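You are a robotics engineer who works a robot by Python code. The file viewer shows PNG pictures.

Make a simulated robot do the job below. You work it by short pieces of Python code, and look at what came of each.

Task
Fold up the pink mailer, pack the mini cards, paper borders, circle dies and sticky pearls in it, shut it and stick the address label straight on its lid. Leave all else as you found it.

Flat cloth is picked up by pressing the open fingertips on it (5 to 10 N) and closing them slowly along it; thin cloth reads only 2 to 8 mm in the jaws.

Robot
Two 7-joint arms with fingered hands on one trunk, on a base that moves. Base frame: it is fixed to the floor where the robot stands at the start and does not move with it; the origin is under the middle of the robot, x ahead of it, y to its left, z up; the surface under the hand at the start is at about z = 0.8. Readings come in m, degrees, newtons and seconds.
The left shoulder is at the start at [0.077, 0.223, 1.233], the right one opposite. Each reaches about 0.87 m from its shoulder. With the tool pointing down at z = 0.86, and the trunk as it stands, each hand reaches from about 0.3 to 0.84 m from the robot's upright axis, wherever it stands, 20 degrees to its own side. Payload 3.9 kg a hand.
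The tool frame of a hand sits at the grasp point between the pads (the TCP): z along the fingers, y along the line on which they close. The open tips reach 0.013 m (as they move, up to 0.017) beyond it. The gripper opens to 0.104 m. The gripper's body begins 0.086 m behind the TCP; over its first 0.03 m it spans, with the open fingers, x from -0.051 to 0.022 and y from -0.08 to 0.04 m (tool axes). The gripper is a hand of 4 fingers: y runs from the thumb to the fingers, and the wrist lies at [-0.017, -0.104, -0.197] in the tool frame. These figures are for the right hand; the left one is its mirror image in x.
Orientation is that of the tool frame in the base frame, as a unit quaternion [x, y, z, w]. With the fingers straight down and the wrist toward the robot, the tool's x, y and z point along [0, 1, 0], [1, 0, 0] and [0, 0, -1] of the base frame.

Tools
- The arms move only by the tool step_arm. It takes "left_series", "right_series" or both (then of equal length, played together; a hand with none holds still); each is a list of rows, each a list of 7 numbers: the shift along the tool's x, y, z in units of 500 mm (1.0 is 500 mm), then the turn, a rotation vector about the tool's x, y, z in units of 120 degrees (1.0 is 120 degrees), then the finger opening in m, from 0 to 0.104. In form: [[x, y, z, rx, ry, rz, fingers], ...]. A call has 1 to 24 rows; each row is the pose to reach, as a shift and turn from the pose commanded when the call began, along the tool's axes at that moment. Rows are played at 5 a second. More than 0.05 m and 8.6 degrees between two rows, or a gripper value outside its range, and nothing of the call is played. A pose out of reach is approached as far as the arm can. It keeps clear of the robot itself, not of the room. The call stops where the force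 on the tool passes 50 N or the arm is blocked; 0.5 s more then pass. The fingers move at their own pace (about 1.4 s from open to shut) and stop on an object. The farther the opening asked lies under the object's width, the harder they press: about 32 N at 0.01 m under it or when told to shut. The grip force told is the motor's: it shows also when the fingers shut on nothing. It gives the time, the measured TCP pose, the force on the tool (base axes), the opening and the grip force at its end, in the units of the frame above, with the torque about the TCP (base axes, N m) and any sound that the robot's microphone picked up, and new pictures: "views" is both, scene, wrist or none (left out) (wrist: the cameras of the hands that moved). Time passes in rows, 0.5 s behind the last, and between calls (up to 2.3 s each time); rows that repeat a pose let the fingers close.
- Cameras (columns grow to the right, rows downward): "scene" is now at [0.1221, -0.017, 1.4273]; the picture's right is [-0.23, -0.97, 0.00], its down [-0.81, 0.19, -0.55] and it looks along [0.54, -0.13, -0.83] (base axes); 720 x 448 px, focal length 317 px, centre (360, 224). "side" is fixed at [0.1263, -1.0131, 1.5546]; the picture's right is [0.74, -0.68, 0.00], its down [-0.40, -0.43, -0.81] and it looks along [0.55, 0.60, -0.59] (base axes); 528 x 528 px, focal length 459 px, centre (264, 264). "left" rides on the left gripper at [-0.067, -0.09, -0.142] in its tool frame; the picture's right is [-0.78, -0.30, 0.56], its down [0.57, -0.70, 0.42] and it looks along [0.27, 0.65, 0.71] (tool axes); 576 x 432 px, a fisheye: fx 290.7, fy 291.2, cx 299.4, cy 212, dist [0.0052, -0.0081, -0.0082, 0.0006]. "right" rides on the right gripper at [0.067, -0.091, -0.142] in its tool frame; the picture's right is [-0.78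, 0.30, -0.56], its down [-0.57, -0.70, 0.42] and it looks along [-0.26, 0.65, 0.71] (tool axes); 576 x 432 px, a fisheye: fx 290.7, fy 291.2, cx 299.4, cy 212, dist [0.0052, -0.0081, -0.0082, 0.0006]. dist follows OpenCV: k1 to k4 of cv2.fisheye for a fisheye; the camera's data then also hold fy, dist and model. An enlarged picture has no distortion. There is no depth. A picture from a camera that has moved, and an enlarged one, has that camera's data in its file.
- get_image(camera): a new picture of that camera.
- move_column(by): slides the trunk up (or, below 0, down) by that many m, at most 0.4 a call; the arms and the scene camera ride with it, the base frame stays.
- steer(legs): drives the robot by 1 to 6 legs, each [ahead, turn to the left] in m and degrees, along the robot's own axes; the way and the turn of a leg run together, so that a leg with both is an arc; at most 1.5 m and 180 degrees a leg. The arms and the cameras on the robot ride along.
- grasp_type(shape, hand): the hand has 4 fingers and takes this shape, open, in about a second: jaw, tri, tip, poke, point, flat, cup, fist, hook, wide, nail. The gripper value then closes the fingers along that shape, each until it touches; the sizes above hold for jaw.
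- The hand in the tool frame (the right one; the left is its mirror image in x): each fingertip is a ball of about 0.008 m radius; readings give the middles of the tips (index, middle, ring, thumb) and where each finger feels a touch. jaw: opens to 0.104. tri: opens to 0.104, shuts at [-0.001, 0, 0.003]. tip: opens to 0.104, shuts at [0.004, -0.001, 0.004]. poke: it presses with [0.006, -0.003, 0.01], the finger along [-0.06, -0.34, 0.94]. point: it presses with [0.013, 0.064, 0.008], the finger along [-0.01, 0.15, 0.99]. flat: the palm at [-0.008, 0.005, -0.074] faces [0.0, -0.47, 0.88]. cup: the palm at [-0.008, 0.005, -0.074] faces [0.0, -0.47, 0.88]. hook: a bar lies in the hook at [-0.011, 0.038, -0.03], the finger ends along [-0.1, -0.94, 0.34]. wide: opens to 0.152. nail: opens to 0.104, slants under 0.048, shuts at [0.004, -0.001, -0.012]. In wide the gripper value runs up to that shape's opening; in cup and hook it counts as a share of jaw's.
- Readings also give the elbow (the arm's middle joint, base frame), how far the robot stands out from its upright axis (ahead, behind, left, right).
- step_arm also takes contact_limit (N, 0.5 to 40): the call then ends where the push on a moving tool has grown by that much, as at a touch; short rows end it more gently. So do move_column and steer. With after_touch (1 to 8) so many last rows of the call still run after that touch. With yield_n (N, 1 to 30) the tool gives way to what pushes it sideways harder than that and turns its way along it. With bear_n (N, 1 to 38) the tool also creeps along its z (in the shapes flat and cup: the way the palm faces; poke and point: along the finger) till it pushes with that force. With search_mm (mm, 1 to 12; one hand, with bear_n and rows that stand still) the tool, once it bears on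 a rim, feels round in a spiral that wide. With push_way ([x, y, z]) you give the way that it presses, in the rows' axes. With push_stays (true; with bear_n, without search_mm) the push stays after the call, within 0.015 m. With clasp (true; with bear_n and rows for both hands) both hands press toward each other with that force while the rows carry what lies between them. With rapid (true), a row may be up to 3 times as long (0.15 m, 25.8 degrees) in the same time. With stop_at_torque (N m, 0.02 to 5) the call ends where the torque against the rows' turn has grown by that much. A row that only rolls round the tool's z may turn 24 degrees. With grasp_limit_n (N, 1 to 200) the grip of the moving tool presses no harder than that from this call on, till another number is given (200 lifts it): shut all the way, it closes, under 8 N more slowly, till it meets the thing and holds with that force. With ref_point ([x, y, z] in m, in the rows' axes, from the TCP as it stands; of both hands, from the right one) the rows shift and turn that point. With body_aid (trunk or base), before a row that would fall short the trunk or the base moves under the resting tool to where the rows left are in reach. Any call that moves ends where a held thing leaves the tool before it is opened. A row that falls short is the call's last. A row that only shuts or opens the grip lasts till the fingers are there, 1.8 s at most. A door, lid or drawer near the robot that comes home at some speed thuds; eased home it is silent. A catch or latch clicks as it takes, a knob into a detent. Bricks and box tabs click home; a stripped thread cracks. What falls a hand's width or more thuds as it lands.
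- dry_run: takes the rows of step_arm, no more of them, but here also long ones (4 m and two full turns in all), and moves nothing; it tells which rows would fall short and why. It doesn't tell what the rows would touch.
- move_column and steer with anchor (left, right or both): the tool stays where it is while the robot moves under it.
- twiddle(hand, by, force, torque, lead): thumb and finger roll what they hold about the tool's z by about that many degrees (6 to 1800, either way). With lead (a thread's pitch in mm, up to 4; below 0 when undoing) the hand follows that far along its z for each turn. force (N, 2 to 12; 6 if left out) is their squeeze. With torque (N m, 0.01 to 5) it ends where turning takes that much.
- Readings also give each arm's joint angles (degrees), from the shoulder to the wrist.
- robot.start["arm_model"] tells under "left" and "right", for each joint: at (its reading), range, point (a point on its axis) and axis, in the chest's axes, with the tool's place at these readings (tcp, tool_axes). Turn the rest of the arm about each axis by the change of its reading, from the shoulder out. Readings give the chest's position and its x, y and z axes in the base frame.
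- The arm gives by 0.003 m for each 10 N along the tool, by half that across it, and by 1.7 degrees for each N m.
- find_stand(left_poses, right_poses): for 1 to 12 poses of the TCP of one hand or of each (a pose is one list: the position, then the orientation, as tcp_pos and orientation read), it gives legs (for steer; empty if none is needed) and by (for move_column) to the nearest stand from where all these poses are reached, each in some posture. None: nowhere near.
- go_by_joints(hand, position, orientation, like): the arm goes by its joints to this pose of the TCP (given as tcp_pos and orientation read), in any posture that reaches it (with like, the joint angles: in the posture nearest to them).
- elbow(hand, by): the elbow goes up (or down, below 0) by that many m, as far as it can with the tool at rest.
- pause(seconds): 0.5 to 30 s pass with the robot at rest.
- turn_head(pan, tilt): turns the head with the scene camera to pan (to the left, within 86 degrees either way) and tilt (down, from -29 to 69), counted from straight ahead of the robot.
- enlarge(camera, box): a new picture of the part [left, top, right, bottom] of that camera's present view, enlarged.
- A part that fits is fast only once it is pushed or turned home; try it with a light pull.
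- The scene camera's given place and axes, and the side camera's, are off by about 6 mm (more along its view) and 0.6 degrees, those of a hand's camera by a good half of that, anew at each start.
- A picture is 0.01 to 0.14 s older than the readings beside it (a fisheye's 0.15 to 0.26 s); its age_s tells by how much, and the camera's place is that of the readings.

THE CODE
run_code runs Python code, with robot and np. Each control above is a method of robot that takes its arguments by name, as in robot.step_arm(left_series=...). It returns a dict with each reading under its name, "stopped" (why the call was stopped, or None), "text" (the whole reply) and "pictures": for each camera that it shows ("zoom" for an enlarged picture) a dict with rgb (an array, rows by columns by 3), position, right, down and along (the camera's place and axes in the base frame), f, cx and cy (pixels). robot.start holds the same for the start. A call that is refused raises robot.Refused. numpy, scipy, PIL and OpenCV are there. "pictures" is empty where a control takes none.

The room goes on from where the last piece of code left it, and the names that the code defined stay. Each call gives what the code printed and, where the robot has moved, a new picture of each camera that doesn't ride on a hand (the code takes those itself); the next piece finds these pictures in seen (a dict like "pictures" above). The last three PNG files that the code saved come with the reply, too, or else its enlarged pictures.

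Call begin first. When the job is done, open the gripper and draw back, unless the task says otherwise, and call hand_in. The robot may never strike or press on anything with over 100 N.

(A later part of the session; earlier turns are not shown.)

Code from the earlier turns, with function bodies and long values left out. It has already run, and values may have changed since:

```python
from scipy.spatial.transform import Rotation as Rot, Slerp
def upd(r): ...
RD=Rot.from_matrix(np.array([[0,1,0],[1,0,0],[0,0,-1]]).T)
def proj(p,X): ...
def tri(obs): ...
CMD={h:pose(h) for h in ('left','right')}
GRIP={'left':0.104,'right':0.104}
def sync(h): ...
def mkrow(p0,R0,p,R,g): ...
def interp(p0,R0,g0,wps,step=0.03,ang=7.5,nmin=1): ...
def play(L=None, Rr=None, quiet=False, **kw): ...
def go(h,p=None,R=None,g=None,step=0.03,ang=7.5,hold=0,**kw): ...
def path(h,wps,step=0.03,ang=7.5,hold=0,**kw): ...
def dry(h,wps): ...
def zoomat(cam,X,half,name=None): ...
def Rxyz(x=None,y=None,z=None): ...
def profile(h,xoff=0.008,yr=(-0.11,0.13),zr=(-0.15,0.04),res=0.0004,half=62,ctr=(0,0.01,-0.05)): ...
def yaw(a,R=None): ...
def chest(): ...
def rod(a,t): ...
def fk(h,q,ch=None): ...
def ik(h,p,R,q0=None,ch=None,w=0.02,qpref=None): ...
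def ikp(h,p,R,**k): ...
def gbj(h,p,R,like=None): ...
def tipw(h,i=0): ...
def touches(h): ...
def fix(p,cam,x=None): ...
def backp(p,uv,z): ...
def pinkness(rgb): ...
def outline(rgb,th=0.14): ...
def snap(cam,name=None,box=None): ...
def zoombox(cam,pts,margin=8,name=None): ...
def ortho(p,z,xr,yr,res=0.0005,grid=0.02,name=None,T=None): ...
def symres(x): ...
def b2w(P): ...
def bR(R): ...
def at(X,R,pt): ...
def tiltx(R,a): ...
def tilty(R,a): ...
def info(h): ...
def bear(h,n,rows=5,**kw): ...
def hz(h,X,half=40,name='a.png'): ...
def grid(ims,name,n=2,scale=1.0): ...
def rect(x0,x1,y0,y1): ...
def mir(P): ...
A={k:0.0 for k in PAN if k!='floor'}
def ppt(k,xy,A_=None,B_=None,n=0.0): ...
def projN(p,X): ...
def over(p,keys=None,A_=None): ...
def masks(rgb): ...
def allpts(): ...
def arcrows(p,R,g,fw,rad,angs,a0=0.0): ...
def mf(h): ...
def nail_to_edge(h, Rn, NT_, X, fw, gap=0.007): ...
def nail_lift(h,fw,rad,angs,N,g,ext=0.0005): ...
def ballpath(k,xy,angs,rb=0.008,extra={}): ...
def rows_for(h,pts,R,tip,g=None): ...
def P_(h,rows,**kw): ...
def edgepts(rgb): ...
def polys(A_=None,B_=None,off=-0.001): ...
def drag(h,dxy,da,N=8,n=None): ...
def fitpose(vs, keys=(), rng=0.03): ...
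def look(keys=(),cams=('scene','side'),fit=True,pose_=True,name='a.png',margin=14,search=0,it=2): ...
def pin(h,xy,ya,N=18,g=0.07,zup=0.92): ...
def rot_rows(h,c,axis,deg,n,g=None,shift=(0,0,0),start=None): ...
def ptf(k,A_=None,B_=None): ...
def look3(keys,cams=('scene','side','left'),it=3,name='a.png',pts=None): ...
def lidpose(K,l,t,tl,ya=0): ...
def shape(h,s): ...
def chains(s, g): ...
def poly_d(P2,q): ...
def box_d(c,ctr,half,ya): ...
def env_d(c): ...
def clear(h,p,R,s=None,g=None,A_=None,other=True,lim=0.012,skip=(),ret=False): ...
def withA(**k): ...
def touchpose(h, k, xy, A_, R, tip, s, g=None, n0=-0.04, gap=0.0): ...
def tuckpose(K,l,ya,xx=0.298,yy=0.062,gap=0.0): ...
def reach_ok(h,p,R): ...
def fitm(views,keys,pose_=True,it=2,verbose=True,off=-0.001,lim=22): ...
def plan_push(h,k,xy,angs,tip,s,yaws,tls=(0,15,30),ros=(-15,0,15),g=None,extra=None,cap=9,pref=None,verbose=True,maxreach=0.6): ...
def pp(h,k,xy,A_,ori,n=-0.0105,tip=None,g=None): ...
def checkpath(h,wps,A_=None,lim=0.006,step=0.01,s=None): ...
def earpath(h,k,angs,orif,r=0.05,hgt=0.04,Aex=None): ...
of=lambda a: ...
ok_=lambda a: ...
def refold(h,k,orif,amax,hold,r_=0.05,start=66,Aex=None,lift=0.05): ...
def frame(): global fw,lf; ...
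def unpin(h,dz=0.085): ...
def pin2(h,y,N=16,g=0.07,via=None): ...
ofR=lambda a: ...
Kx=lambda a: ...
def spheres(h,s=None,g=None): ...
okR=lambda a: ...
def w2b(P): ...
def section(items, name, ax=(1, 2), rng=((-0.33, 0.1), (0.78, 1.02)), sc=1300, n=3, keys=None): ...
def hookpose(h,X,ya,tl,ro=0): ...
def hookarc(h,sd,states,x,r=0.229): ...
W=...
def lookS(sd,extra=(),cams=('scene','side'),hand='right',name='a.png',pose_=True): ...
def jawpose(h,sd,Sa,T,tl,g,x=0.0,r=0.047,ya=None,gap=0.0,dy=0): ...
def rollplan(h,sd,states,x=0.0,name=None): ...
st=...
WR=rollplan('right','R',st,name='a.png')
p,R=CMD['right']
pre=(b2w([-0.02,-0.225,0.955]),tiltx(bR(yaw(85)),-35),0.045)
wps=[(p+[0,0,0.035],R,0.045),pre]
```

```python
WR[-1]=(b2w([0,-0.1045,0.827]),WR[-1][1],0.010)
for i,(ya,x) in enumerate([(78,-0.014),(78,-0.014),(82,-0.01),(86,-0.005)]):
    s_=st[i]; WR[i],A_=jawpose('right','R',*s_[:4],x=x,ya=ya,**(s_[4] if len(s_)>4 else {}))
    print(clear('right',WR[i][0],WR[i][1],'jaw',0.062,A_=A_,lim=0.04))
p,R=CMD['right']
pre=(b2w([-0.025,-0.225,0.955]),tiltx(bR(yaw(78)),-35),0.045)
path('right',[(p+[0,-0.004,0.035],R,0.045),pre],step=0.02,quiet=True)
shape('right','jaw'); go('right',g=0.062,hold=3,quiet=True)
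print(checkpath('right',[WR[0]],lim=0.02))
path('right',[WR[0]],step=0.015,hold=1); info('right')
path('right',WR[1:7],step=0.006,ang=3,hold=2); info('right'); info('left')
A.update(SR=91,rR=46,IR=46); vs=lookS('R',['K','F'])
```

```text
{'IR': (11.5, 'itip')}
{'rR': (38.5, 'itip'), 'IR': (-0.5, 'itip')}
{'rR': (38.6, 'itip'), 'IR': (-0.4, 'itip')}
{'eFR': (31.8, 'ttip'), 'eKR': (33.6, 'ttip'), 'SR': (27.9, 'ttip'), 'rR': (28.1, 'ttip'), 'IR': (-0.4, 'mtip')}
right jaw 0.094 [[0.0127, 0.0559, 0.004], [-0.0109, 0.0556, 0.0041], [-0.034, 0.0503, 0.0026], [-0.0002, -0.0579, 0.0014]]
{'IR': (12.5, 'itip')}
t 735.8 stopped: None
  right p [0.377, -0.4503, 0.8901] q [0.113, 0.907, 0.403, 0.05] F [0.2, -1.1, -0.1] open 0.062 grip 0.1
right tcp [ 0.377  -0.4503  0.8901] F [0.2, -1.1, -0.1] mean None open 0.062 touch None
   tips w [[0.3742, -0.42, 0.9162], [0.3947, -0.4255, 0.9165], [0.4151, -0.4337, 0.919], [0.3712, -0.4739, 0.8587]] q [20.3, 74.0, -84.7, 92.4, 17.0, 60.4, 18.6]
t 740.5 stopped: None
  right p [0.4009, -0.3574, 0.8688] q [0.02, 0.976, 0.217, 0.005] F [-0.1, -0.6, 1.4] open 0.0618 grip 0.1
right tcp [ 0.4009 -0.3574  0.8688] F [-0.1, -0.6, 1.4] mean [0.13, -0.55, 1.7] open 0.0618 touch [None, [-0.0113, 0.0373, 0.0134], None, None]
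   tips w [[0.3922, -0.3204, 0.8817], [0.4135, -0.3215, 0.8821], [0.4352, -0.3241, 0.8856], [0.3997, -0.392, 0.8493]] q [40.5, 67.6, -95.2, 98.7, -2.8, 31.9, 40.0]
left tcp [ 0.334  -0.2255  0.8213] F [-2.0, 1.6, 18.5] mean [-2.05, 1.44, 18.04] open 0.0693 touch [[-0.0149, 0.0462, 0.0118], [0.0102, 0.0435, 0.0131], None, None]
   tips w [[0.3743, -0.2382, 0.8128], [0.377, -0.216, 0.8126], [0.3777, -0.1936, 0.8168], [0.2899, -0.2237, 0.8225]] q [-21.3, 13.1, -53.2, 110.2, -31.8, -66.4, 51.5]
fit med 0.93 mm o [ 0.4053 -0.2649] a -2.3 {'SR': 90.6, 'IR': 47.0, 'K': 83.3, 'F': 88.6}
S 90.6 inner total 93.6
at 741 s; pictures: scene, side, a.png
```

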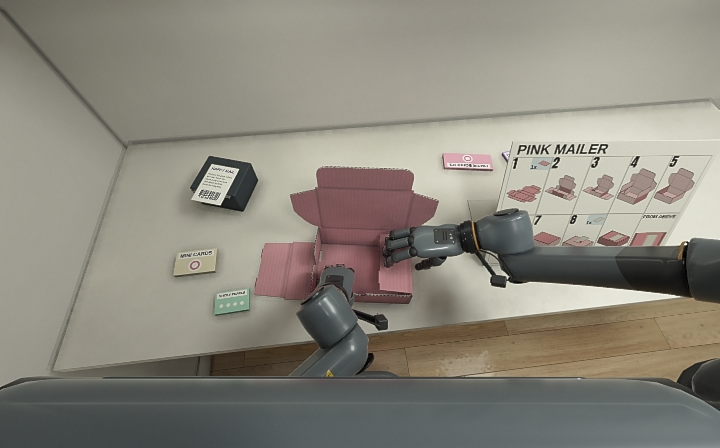

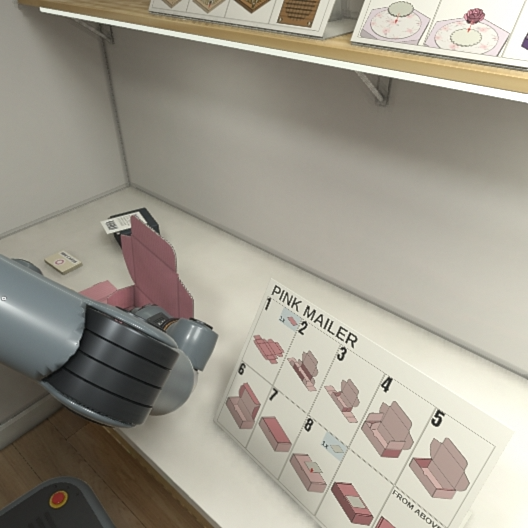

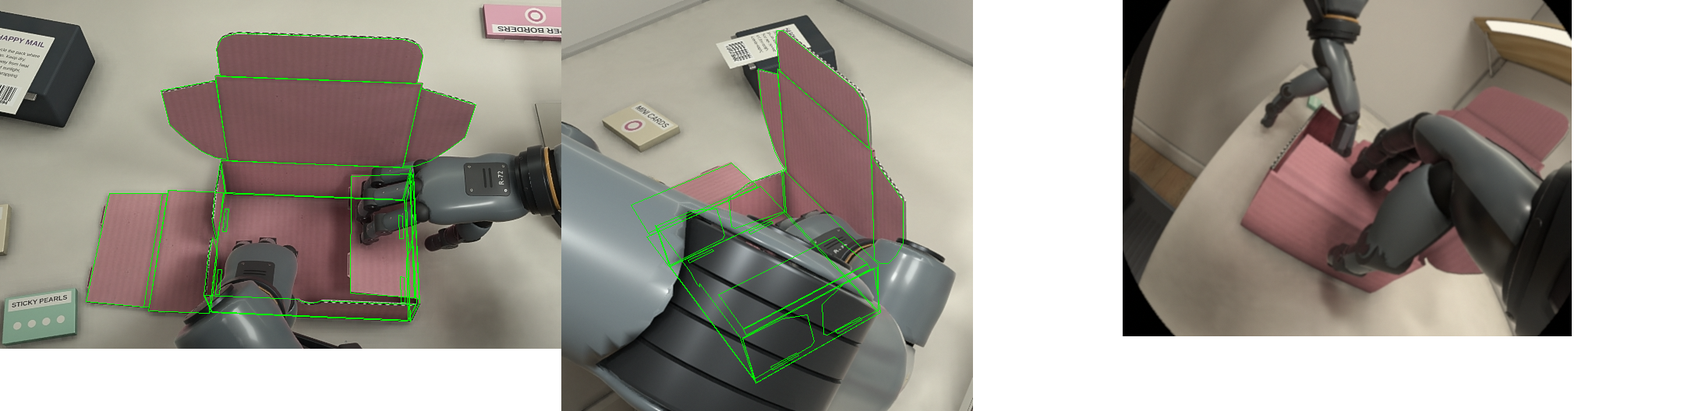

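```python
from scipy.spatial.transform import Slerp
def sub(h,wps,n=2):
    p0,R0=CMD[h]; g0=GRIP[h]; rows=[]
    for p,R,g in wps:
        sl=Slerp([0,1],Rot.concatenate([R0,R]))
        for t in np.linspace(0,1,n+1)[1:]: rows.append((p0+(p-p0)*t,sl(t),g0+(g-g0)*t))
        p0,R0,g0=p,R,g
    return rows
rows=sub('right',WR[7:11]); r=P_('right',rows+[rows[-1]]*2,contact_limit=8,grasp_limit_n=15); info('right'); info('left')
A.update(SR=91,rR=74,IR=74); vs=lookS('R',['K','F'])
```

```text
t 743.0 stopped: None
  right p [0.4017, -0.3578, 0.8424] q [0.022, 0.999, 0.026, 0.0] F [-0.6, -0.7, 5.5] open 0.0359 grip 6.9
right tcp [ 0.4017 -0.3578  0.8424] F [-0.6, -0.7, 5.5] mean [-0.82, -1.15, 5.2] open 0.0359 touch [[0.009, 0.0223, 0.0079], None, [-0.0322, 0.0206, 0.0042], [0.0005, -0.0158, 0.0026]]
   tips w [[0.3937, -0.3302, 0.84], [0.4133, -0.3291, 0.8395], [0.435, -0.3335, 0.8444], [0.3996, -0.3804, 0.8382]] q [63.6, 61.9, -118.0, 102.0, -14.0, 12.1, 62.0]
left tcp [ 0.334  -0.2255  0.8213] F [-1.6, 1.4, 17.7] mean [-1.45, 1.45, 17.91] open 0.069 touch [[-0.0151, 0.0457, 0.0123], [0.0105, 0.0424, 0.0136], None, None]
   tips w [[0.3743, -0.2383, 0.8129], [0.377, -0.2162, 0.8128], [0.3778, -0.1937, 0.817], [0.2899, -0.2236, 0.8223]] q [-21.3, 13.1, -53.2, 110.1, -31.8, -66.4, 51.5]
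fit med 1.04 mm o [ 0.4049 -0.265 ] a -2.4 {'SR': 94.0, 'IR': 70.2, 'K': 85.2, 'F': 89.0}
S 94.0 inner total 140.4
at 743 s; pictures: scene, side, a.png
```

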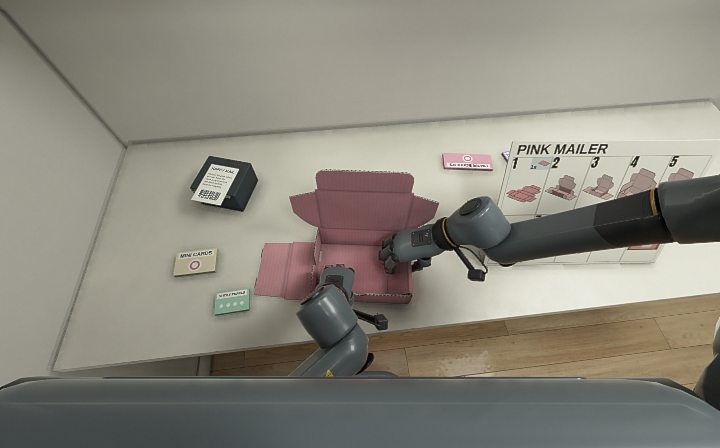

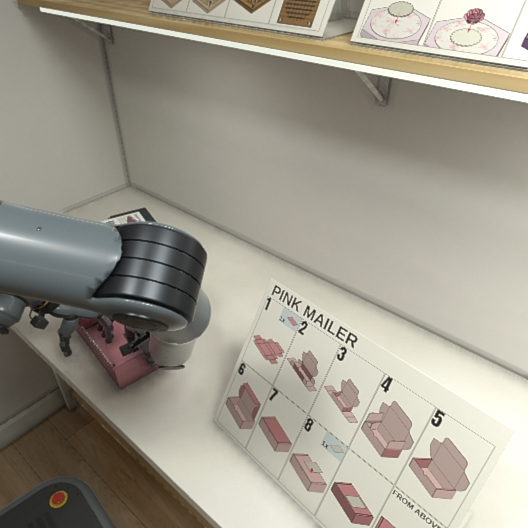

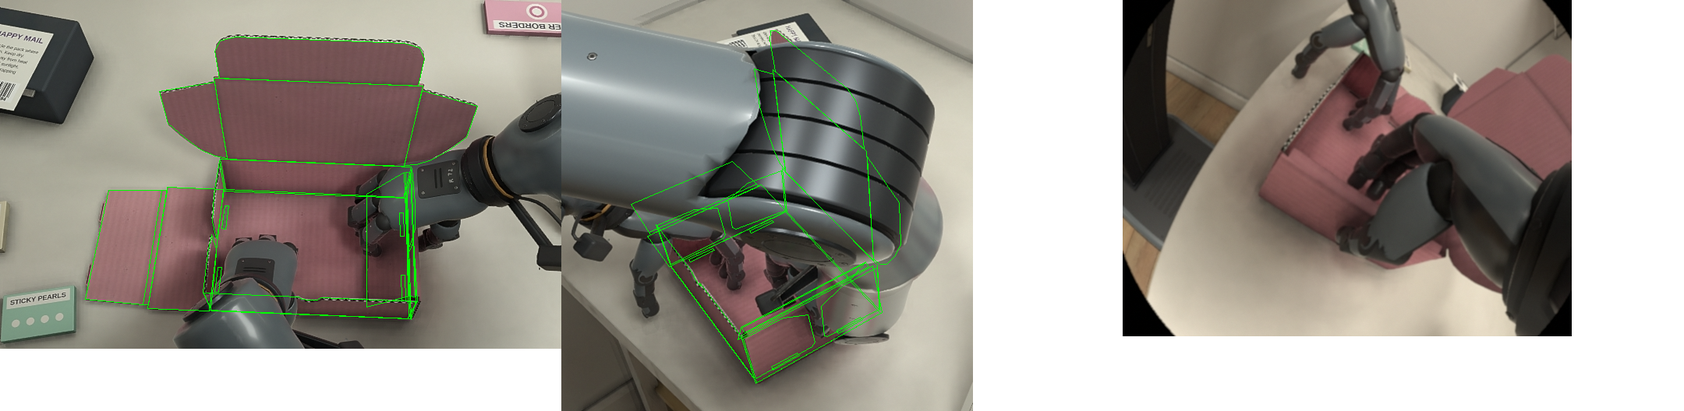

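```python
W2=[(w[0]+[0,0,0.002],w[1],w[2]) for w in WR[11:]]
rows=sub('right',W2); r=P_('right',rows+[rows[-1]]*3,contact_limit=12,grasp_limit_n=25); info('right'); info('left'); print(r['text'][:1500])
A.update(SR=90,rR=89,IR=89); vs=lookS('R',['K','F'])
```

```text
t 745.2 stopped: stopped in row 6 (right hand): the force on the tool changed by as much as was asked; the commanded pose now lies on the row's line, as far along as the tool got
  right p [0.402, -0.3648, 0.8372] q [0.02, 1.0, -0.02, 0.002] F [-1.4, -1.8, 4.5] open 0.026 grip 24.7
right tcp [ 0.402  -0.3648  0.8372] F [-1.4, -1.8, 4.5] mean None open 0.026 touch [[0.0086, 0.0173, 0.0059], [-0.0112, 0.019, 0.0081], [-0.0313, 0.0157, 0.0028], [0.0008, -0.0102, 0.0025]]
   tips w [[0.3936, -0.3421, 0.8318], [0.4138, -0.3429, 0.8331], [0.4338, -0.3451, 0.8364], [0.4008, -0.379, 0.8361]] q [70.7, 58.9, -125.6, 102.7, -14.8, 8.3, 66.9]
left tcp [ 0.3341 -0.2255  0.8212] F [-1.3, 1.0, 18.0] mean None open 0.0695 touch [[-0.015, 0.0469, 0.0124], [0.0102, 0.0431, 0.013], None, None]
   tips w [[0.3761, -0.2376, 0.8117], [0.3771, -0.2162, 0.8127], [0.3779, -0.1937, 0.8168], [0.29, -0.2236, 0.8223]] q [-21.3, 13.1, -53.1, 110.2, -31.7, -66.3, 51.5]
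clock: 745.2
left_tcp_pos: [0.3341, -0.2255, 0.8212]
left_orientation: [0.719, 0.693, -0.036, -0.039]
left_contact_force: [-1.3, 1.0, 18.0]
left_still pressing with: 18
left_wrist_torque: [0.04, -0.74, 0.01]
left_opening: 0.0695
left_grip_force: 0.0
left_shape: jaw
left_fingertips: [[-0.0106, 0.0432, 0.0049], [0.0109, 0.0433, 0.004], [0.0334, 0.0428, -0.0001], [0.0003, -0.044, 0.0036]]
left_touch: [[-0.015, 0.0469, 0.0124], [0.0102, 0.0431, 0.013], -, -]
left_joint angles: [-21.3, 13.1, -53.1, 110.2, -31.7, -66.3, 51.5]
left_elbow: [-0.017, 0.0109, 1.0487]
right_tcp_pos: [0.402, -0.3648, 0.8372]
right_orientation: [0.02, 1.0, -0.02, 0.002]
right_contact_force: [-1.4, -1.8, 4.5]
right_wrist_torque: [0.06, 0.03, 0.06]
right_opening: 0.026
right_grip_force: 24.7
right_shape: jaw
right_fingertips: [[0.0093, 0.0225, 0.0045], [-0.0109, 0.0225, 0.0033], [-0.031, 0.021, 0.0001], [0.0006, -0.0142, 0.0017]]
right_touch: [[0.0086, 0.0173, 0.0059], [-0.0112, 0.019, 0.0081], [-0.0313, 0.0157, 0.0028], [0.0008, -0.0102, 0.0025]]
right_joint angles: [70.7, 58.9, -125.6, 102.7, -14.8, 8.3, 66.9]
right_elbow: [0.3132, -0.6606, 1.2984]
right joints allow a turn about the tool's z of: [110.0, -230.0]
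trunk travel left (down, up): [-0.776, 0.164]
robot x, y, heading: [0.0105, -0.2485, -0.0]
stands out: [0.449, 0.235, 0.329, 0.493]
chest position: [0.008, -0.2502, 1.3227]
chest axes: [[1.0, -0.0001, 0.0021], [0.0001, 1.0, -0.0002], [-0.0021, 0.0002, 1.0]]
head pan, tilt: [-0.1, 60.1]
stopped in r
fit med 0.94 mm o [ 0.4054 -0.2645] a -2.1 {'SR': 90.1, 'IR': 89.1, 'K': 85.0, 'F': 88.4}
S 90.1 inner total 178.1
at 745 s; pictures: scene, side, a.png
```

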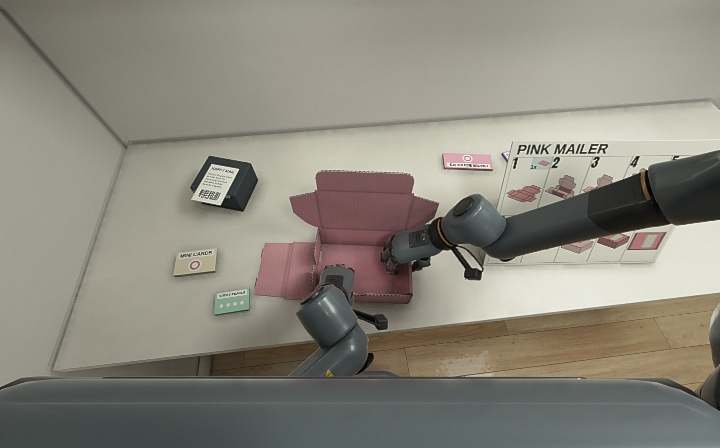

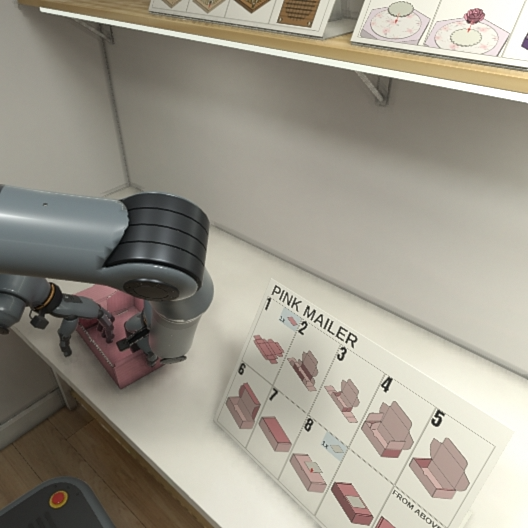

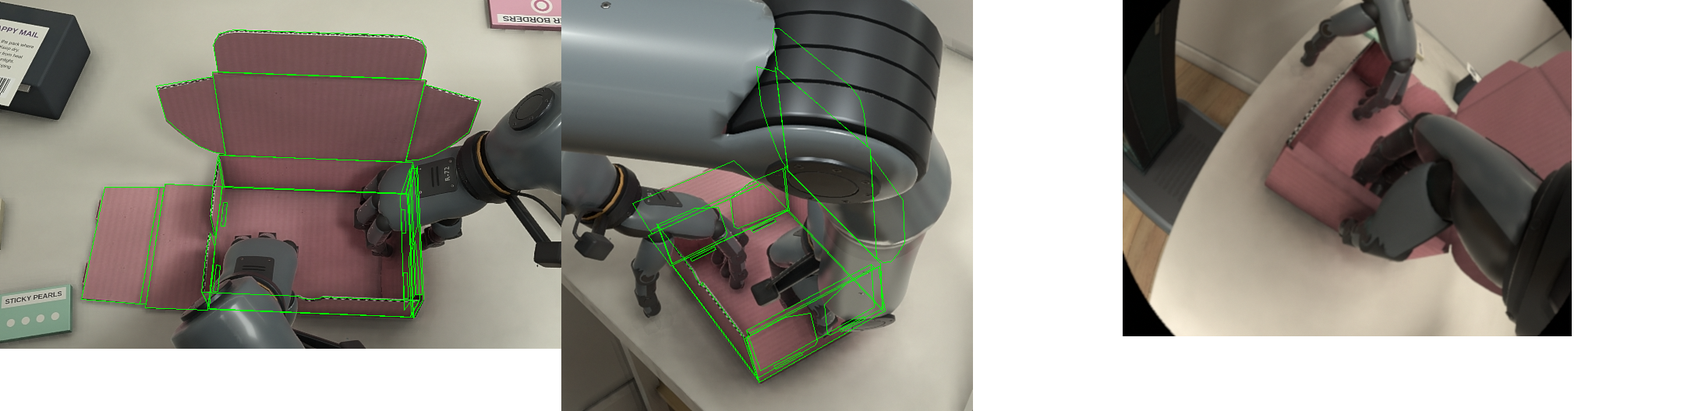

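```python
print(r['text'][1500:])
z1=zoombox('scene',[b2w([x,y,z]) for x in(-0.08,0.08) for y in(-0.13,-0.03) for z in (0.8,0.88)],4)
z2=zoombox('left',[b2w([x,y,z]) for x in(-0.08,0.08) for y in(-0.12,-0.06) for z in (0.8,0.88)],4)
z3=zoombox('right',[b2w([x,y,z]) for x in(-0.08,0.0) for y in(-0.12,-0.06) for z in (0.8,0.88)],4)
z4=zoombox('side',[b2w([x,y,z]) for x in(-0.08,0.08) for y in(-0.13,-0.06) for z in (0.8,0.88)],4)
grid([z['rgb'] for z in(z1,z2,z3,z4)],'a.png',n=2)
```

```text
ow 6 (right hand): the force on the tool changed by as much as was asked; the commanded pose now lies on the row's line, as far along as the tool got
at 745 s; pictures: a.png
```

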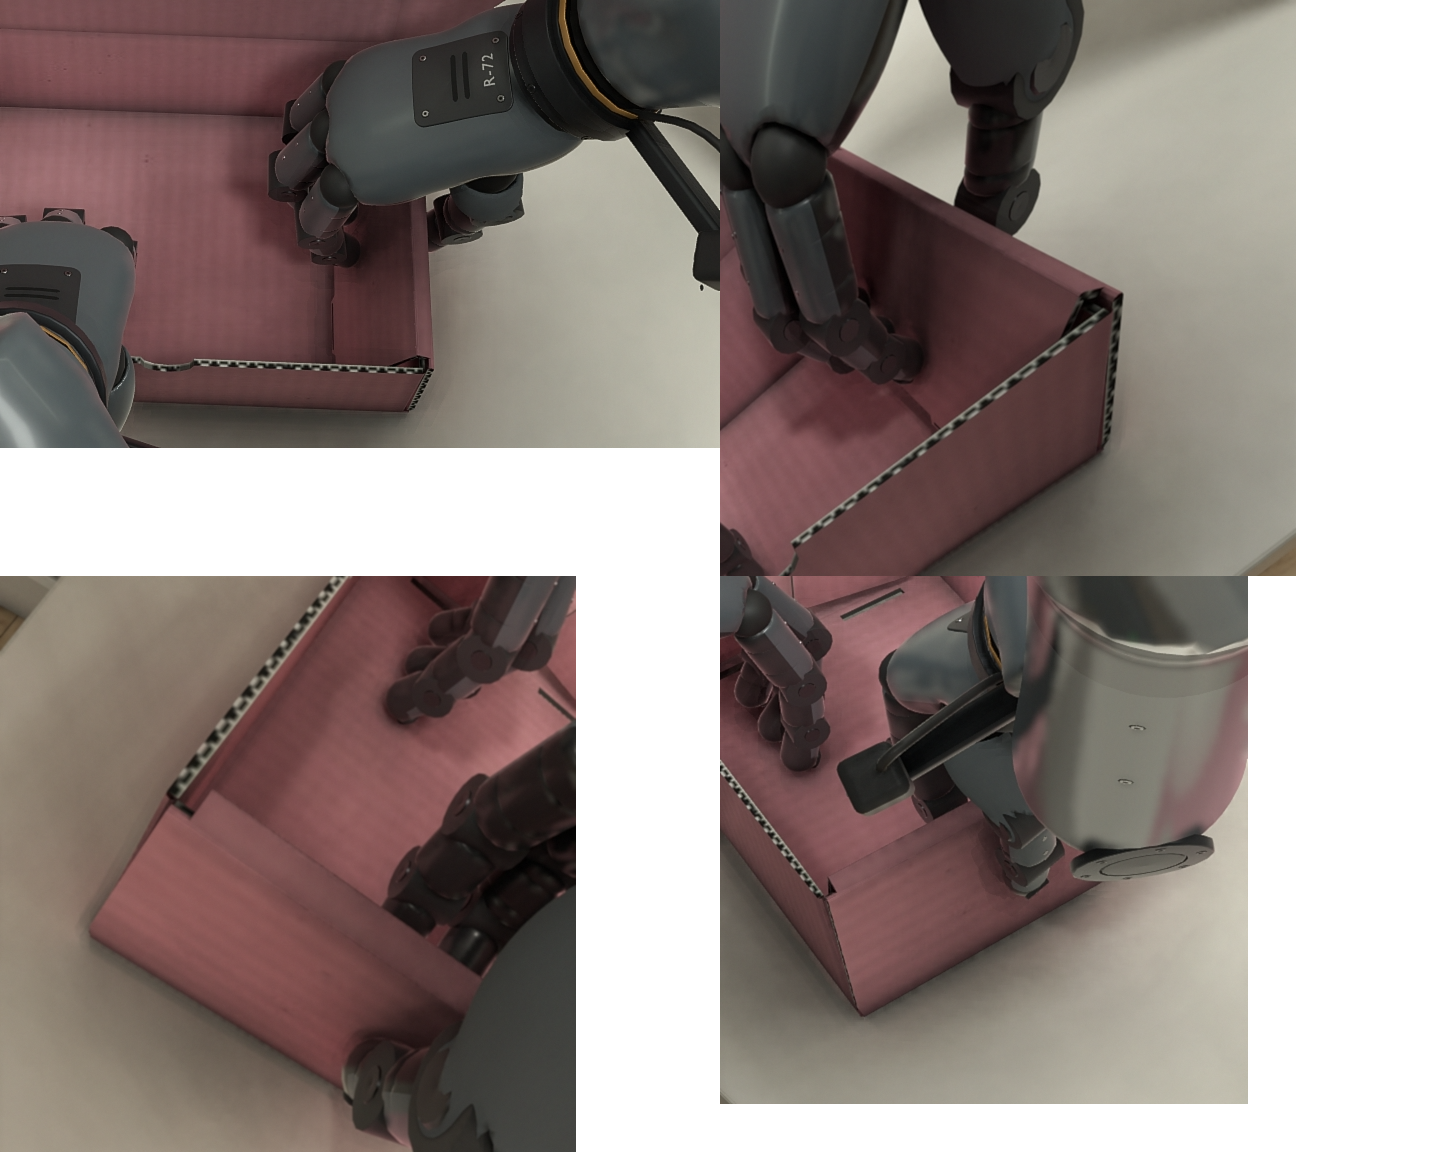

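```python
X=b2w([-0.069,-0.10,0.862])
z1=zoomat('scene',X,14); z2=zoomat('left',X,30); z3=zoomat('right',X,36); z4=zoomat('side',X,20)
A_=withA(SR=90,rR=105,IR=53)
grid([z['rgb'] for z in(z1,z2,z3,z4)],'a.png',n=2)
grid([over(z,['SR','rR','IR','F'],A_) for z in(z1,z2,z3,z4)],'b.png',n=2)
```

```text
at 745 s; pictures: a.png, b.png
```

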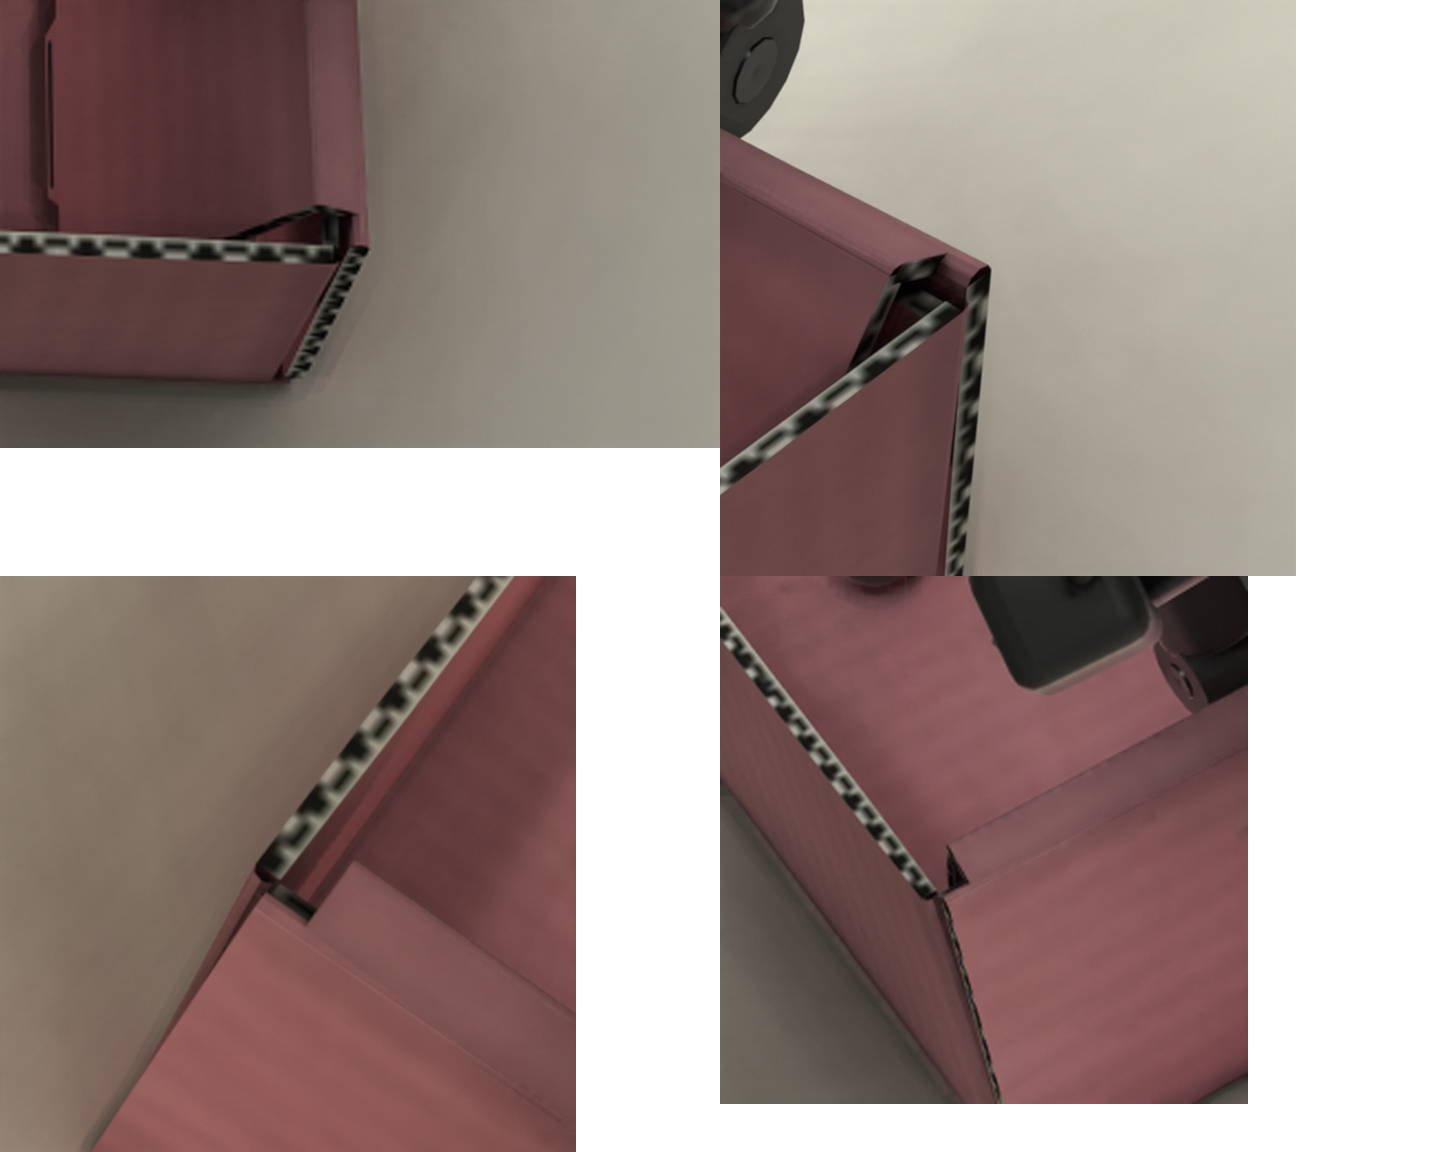

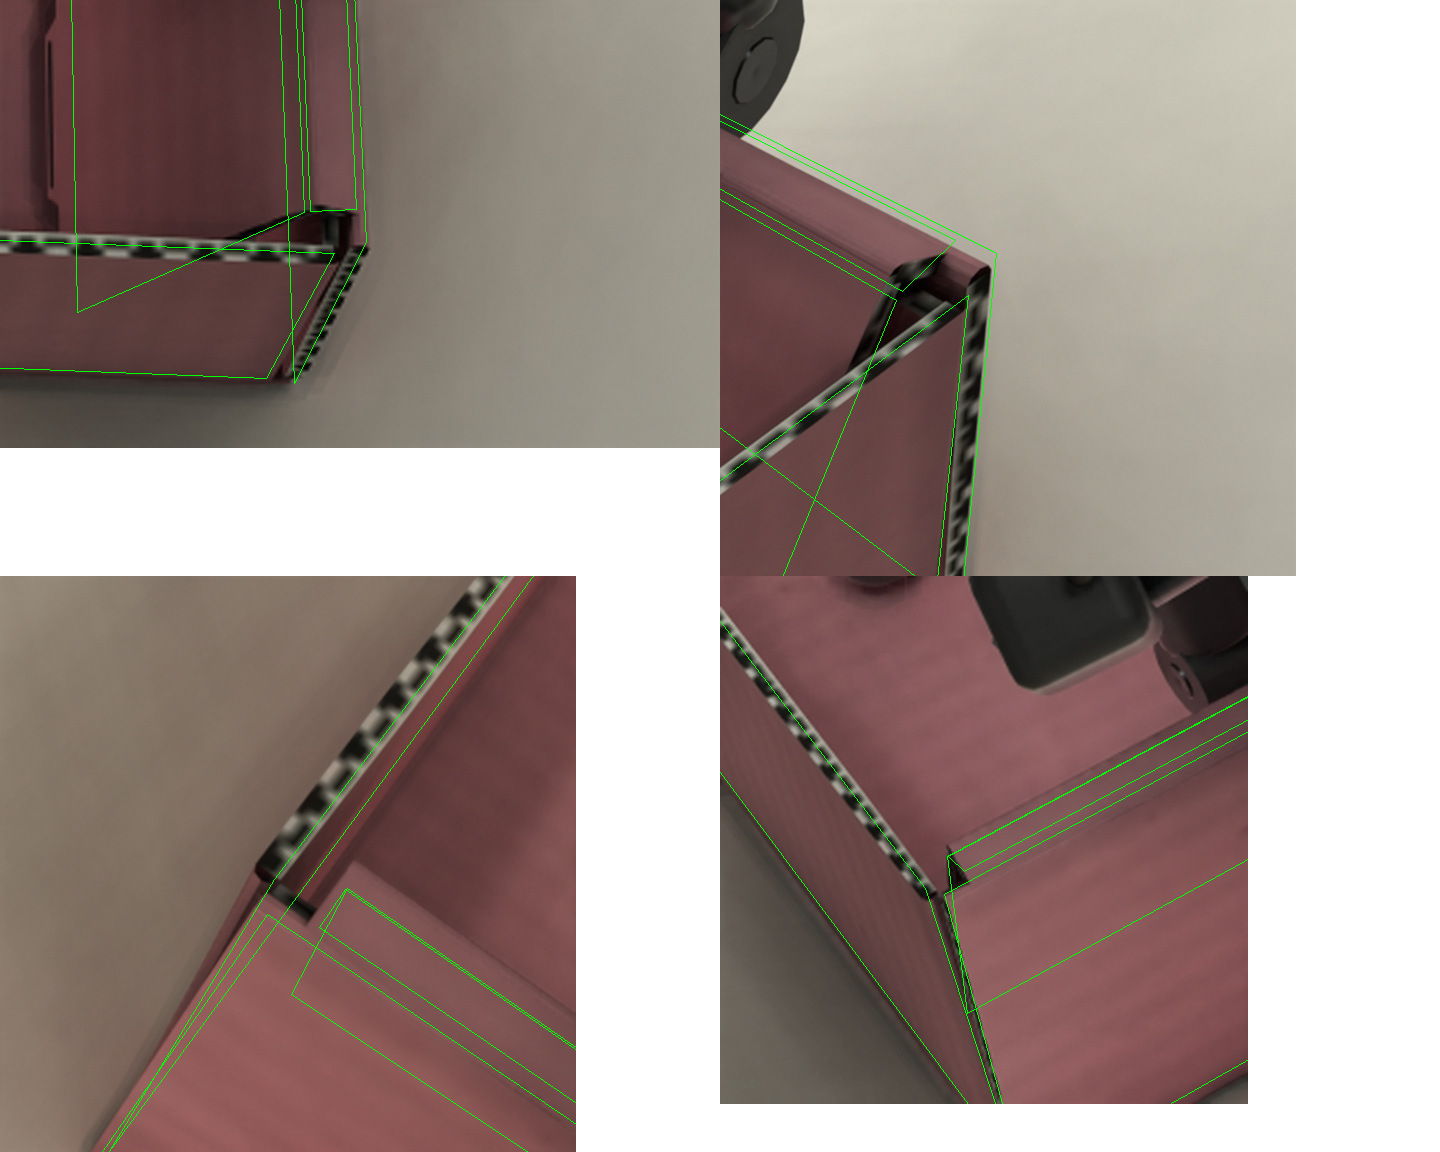

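```python
print(GRIP, CMD['right'][0])
for i in range(2):
    r=upd(robot.pause(seconds=2)); info('right'); print(r['right_grip_force'], r['right_fingertips'])
A.update(SR=90,rR=72,IR=84)
pts=[b2w([x,y,z]) for x in(-0.08,0.08) for y in(-0.12,-0.06) for z in (0.8,0.88)]
z1=zoombox('scene',pts,4); z2=zoomat('left',b2w([-0.04,-0.08,0.81]),45); z3=zoomat('scene',b2w([0.065,-0.10,0.865]),20); z4=zoomat('right',b2w([0.07,-0.11,0.85]),60)
grid([over(z1,['SR','rR','IR']),over(z2,['IR','slot0','slot1','slot2','slot3']),z3['rgb'],z4['rgb']],'a.png',n=2)
```

```text
{'left': 0.07, 'right': np.float64(0.01)} [ 0.402  -0.3648  0.8372]
right tcp [ 0.4016 -0.3647  0.8363] F [-2.4, -1.2, 4.5] mean [-1.81, -1.44, 3.88] open 0.0256 touch [[0.0084, 0.0171, 0.0066], [-0.0107, 0.0188, 0.0071], [-0.0312, 0.0157, 0.0021], [-0.0001, -0.0084, 0.0008]]
   tips w [[0.3932, -0.3421, 0.8309], [0.4134, -0.3428, 0.8322], [0.4334, -0.3449, 0.8355], [0.4005, -0.3789, 0.8352]] q [70.8, 58.9, -125.7, 102.7, -14.8, 8.3, 66.9]
24.9 [[0.0093, 0.0225, 0.0045], [-0.0109, 0.0225, 0.0033], [-0.031, 0.021, 0.0001], [0.0006, -0.0142, 0.0017]]
right tcp [ 0.4015 -0.3646  0.8363] F [-2.3, -1.9, 4.2] mean [-1.92, -1.62, 3.95] open 0.0258 touch [[0.0092, 0.0168, 0.006], [-0.0107, 0.0195, 0.0089], [-0.0309, 0.0147, 0.0022], [-0.001, -0.0088, -0.0002]]
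   tips w [[0.3931, -0.342, 0.8309], [0.4133, -0.3427, 0.8322], [0.4333, -0.3448, 0.8355], [0.4004, -0.3788, 0.8352]] q [70.8, 58.9, -125.7, 102.7, -14.8, 8.3, 66.9]
25.1 [[0.0093, 0.0225, 0.0045], [-0.0109, 0.0225, 0.0033], [-0.031, 0.021, 0.0001], [0.0006, -0.0142, 0.0017]]
at 749 s; pictures: scene, side, a.png
```

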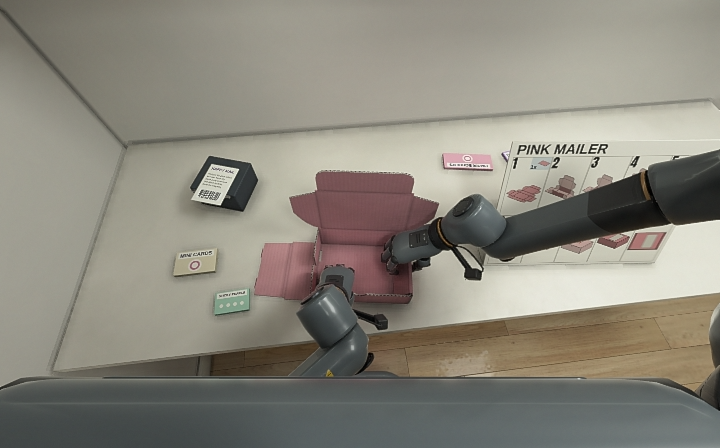

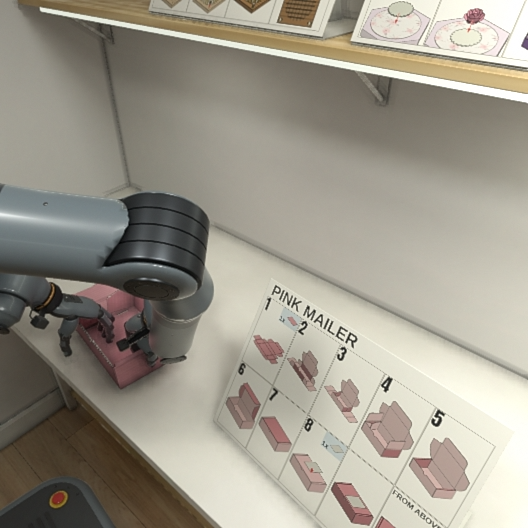

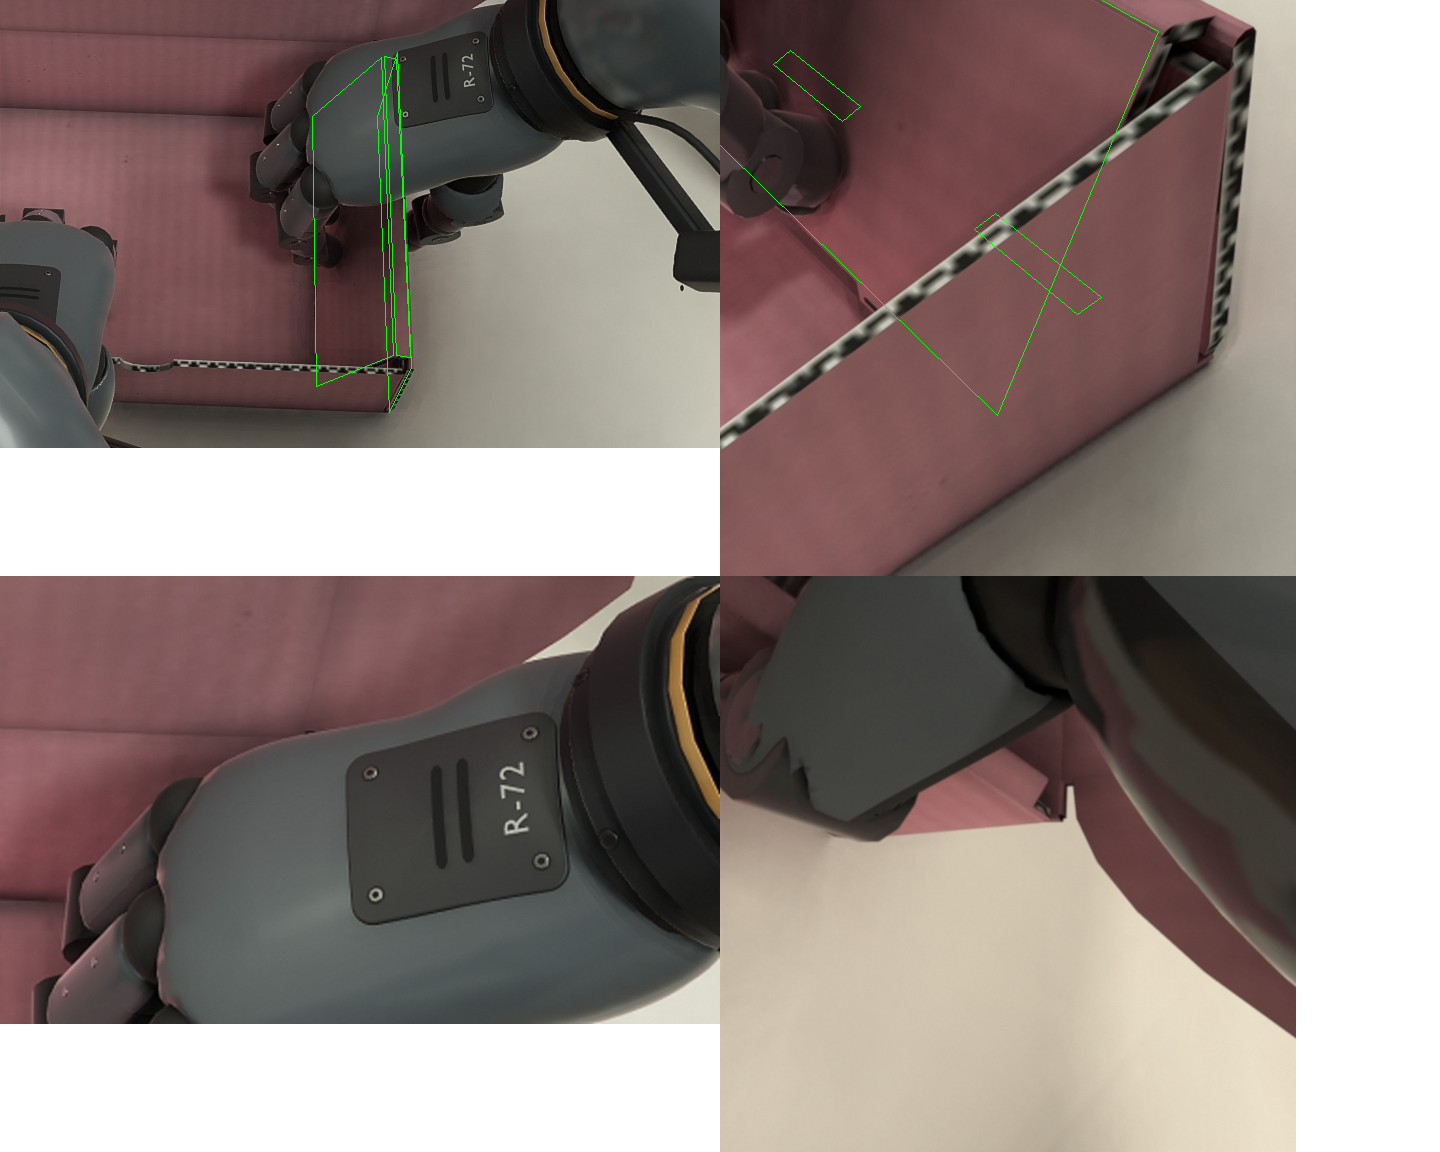

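```python
rows=sub('right',[(CMD['right'][0],CMD['right'][1],0.03)],n=3)
P_('right',rows+[rows[-1]],quiet=True); info('right')
rows=sub('right',[WR[10],WR[9]],n=2); P_('right',rows+[rows[-1]]*2,quiet=True); info('right')
A.update(SR=90,rR=62,IR=72); vs=lookS('R',['K','F','lid'],name='b.png')
Xt=ppt('tuck',(0.312,0.0)); print('tuck pt',Xt)
Rl=tiltx(bR(RD),-20)
FT=np.array([0.0,0.036,0.004])
w2=(at(Xt+[0.022,0,0],Rl,FT),Rl,0.056); w1=(w2[0]+[0,0,0.075],Rl,0.056)
p,R=CMD['left']
wps=[(p+[0,0,0.09],R,0.07),(np.array([0.35,-0.22,1.11]),Rl,0.056),w1,w2]
print(checkpath('left',wps,lim=0.02)); print(dry('left',wps))
for w in wps: ikp('left',w[0],w[1])
```

```text
right tcp [ 0.401  -0.3649  0.8367] F [0.7, 1.2, 2.7] mean [-0.21, 0.47, 2.06] open 0.0313 touch [[0.0084, 0.0191, 0.007], [-0.0108, 0.019, 0.0067], [-0.0309, 0.0174, 0.0033], [-0.0003, -0.0098, 0.0017]]
   tips w [[0.3925, -0.3397, 0.8324], [0.413, -0.3403, 0.8319], [0.4327, -0.343, 0.8361], [0.4002, -0.3829, 0.8355]] q [70.8, 59.1, -125.7, 103.0, -14.8, 8.2, 66.8]
right tcp [ 0.4029 -0.356   0.8448] F [-0.8, 0.7, 0.2] mean [0.1, 0.56, 0.77] open 0.0432 touch [[0.009, 0.0244, 0.0092], None, None, None]
   tips w [[0.3956, -0.3268, 0.8448], [0.4148, -0.3268, 0.845], [0.4369, -0.3286, 0.8492], [0.4024, -0.3864, 0.8374]] q [56.8, 63.7, -111.1, 100.9, -12.4, 16.5, 56.6]
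fit med 0.89 mm o [ 0.4047 -0.2648] a -2.3 {'SR': 88.0, 'IR': 66.4, 'K': 83.7, 'F': 89.2, 'lid': 3.0}
S 88.0 inner total 132.8
tuck pt [ 0.4919 -0.2683  1.0429]
{'floor': (9.8, 'mtip'), 'table': (11.8, 'mtip'), 'tuck': (7.9, 'i1')}
left hand would fall short: row 2 (row 2: the arm would meet the robot's body; short by 0.1 m and 13.0 degrees; another posture of the arm reaches the last pose; with body_aid the robot looks for a place from which the rows are in reach)
left fingertips at the last pose, as now bent (base frame): [[0.525, -0.279, 1.03], [0.525, -0.257, 1.03], [0.525, -0.235, 1.034], [0.442, -0.265, 1.004]]
left q [-18.  14. -56. 125. -29. -82.  47.] err 0.000 0.0 margin 19 elbow [-0.002  0.016  1.046] wrist [ 0.252 -0.206  1.116]
left q [-26.   5. -68. 144. -59. -78.  33.] err 0.000 0.0 margin 0 elbow [-0.043 -0.039  1.057] wrist [ 0.185 -0.197  1.259]
left q [  9.   3. -52. 125. -34. -89.  43.] err 0.000 0.0 margin 19 elbow [ 0.146 -0.037  1.04 ] wrist [ 0.314 -0.243  1.258]
left q [  4.  10. -55. 119. -36. -78.  52.] err 0.000 0.0 margin 25 elbow [ 0.118 -0.002  1.036] wrist [ 0.314 -0.243  1.183]
at 753 s; pictures: scene, side, b.png
```

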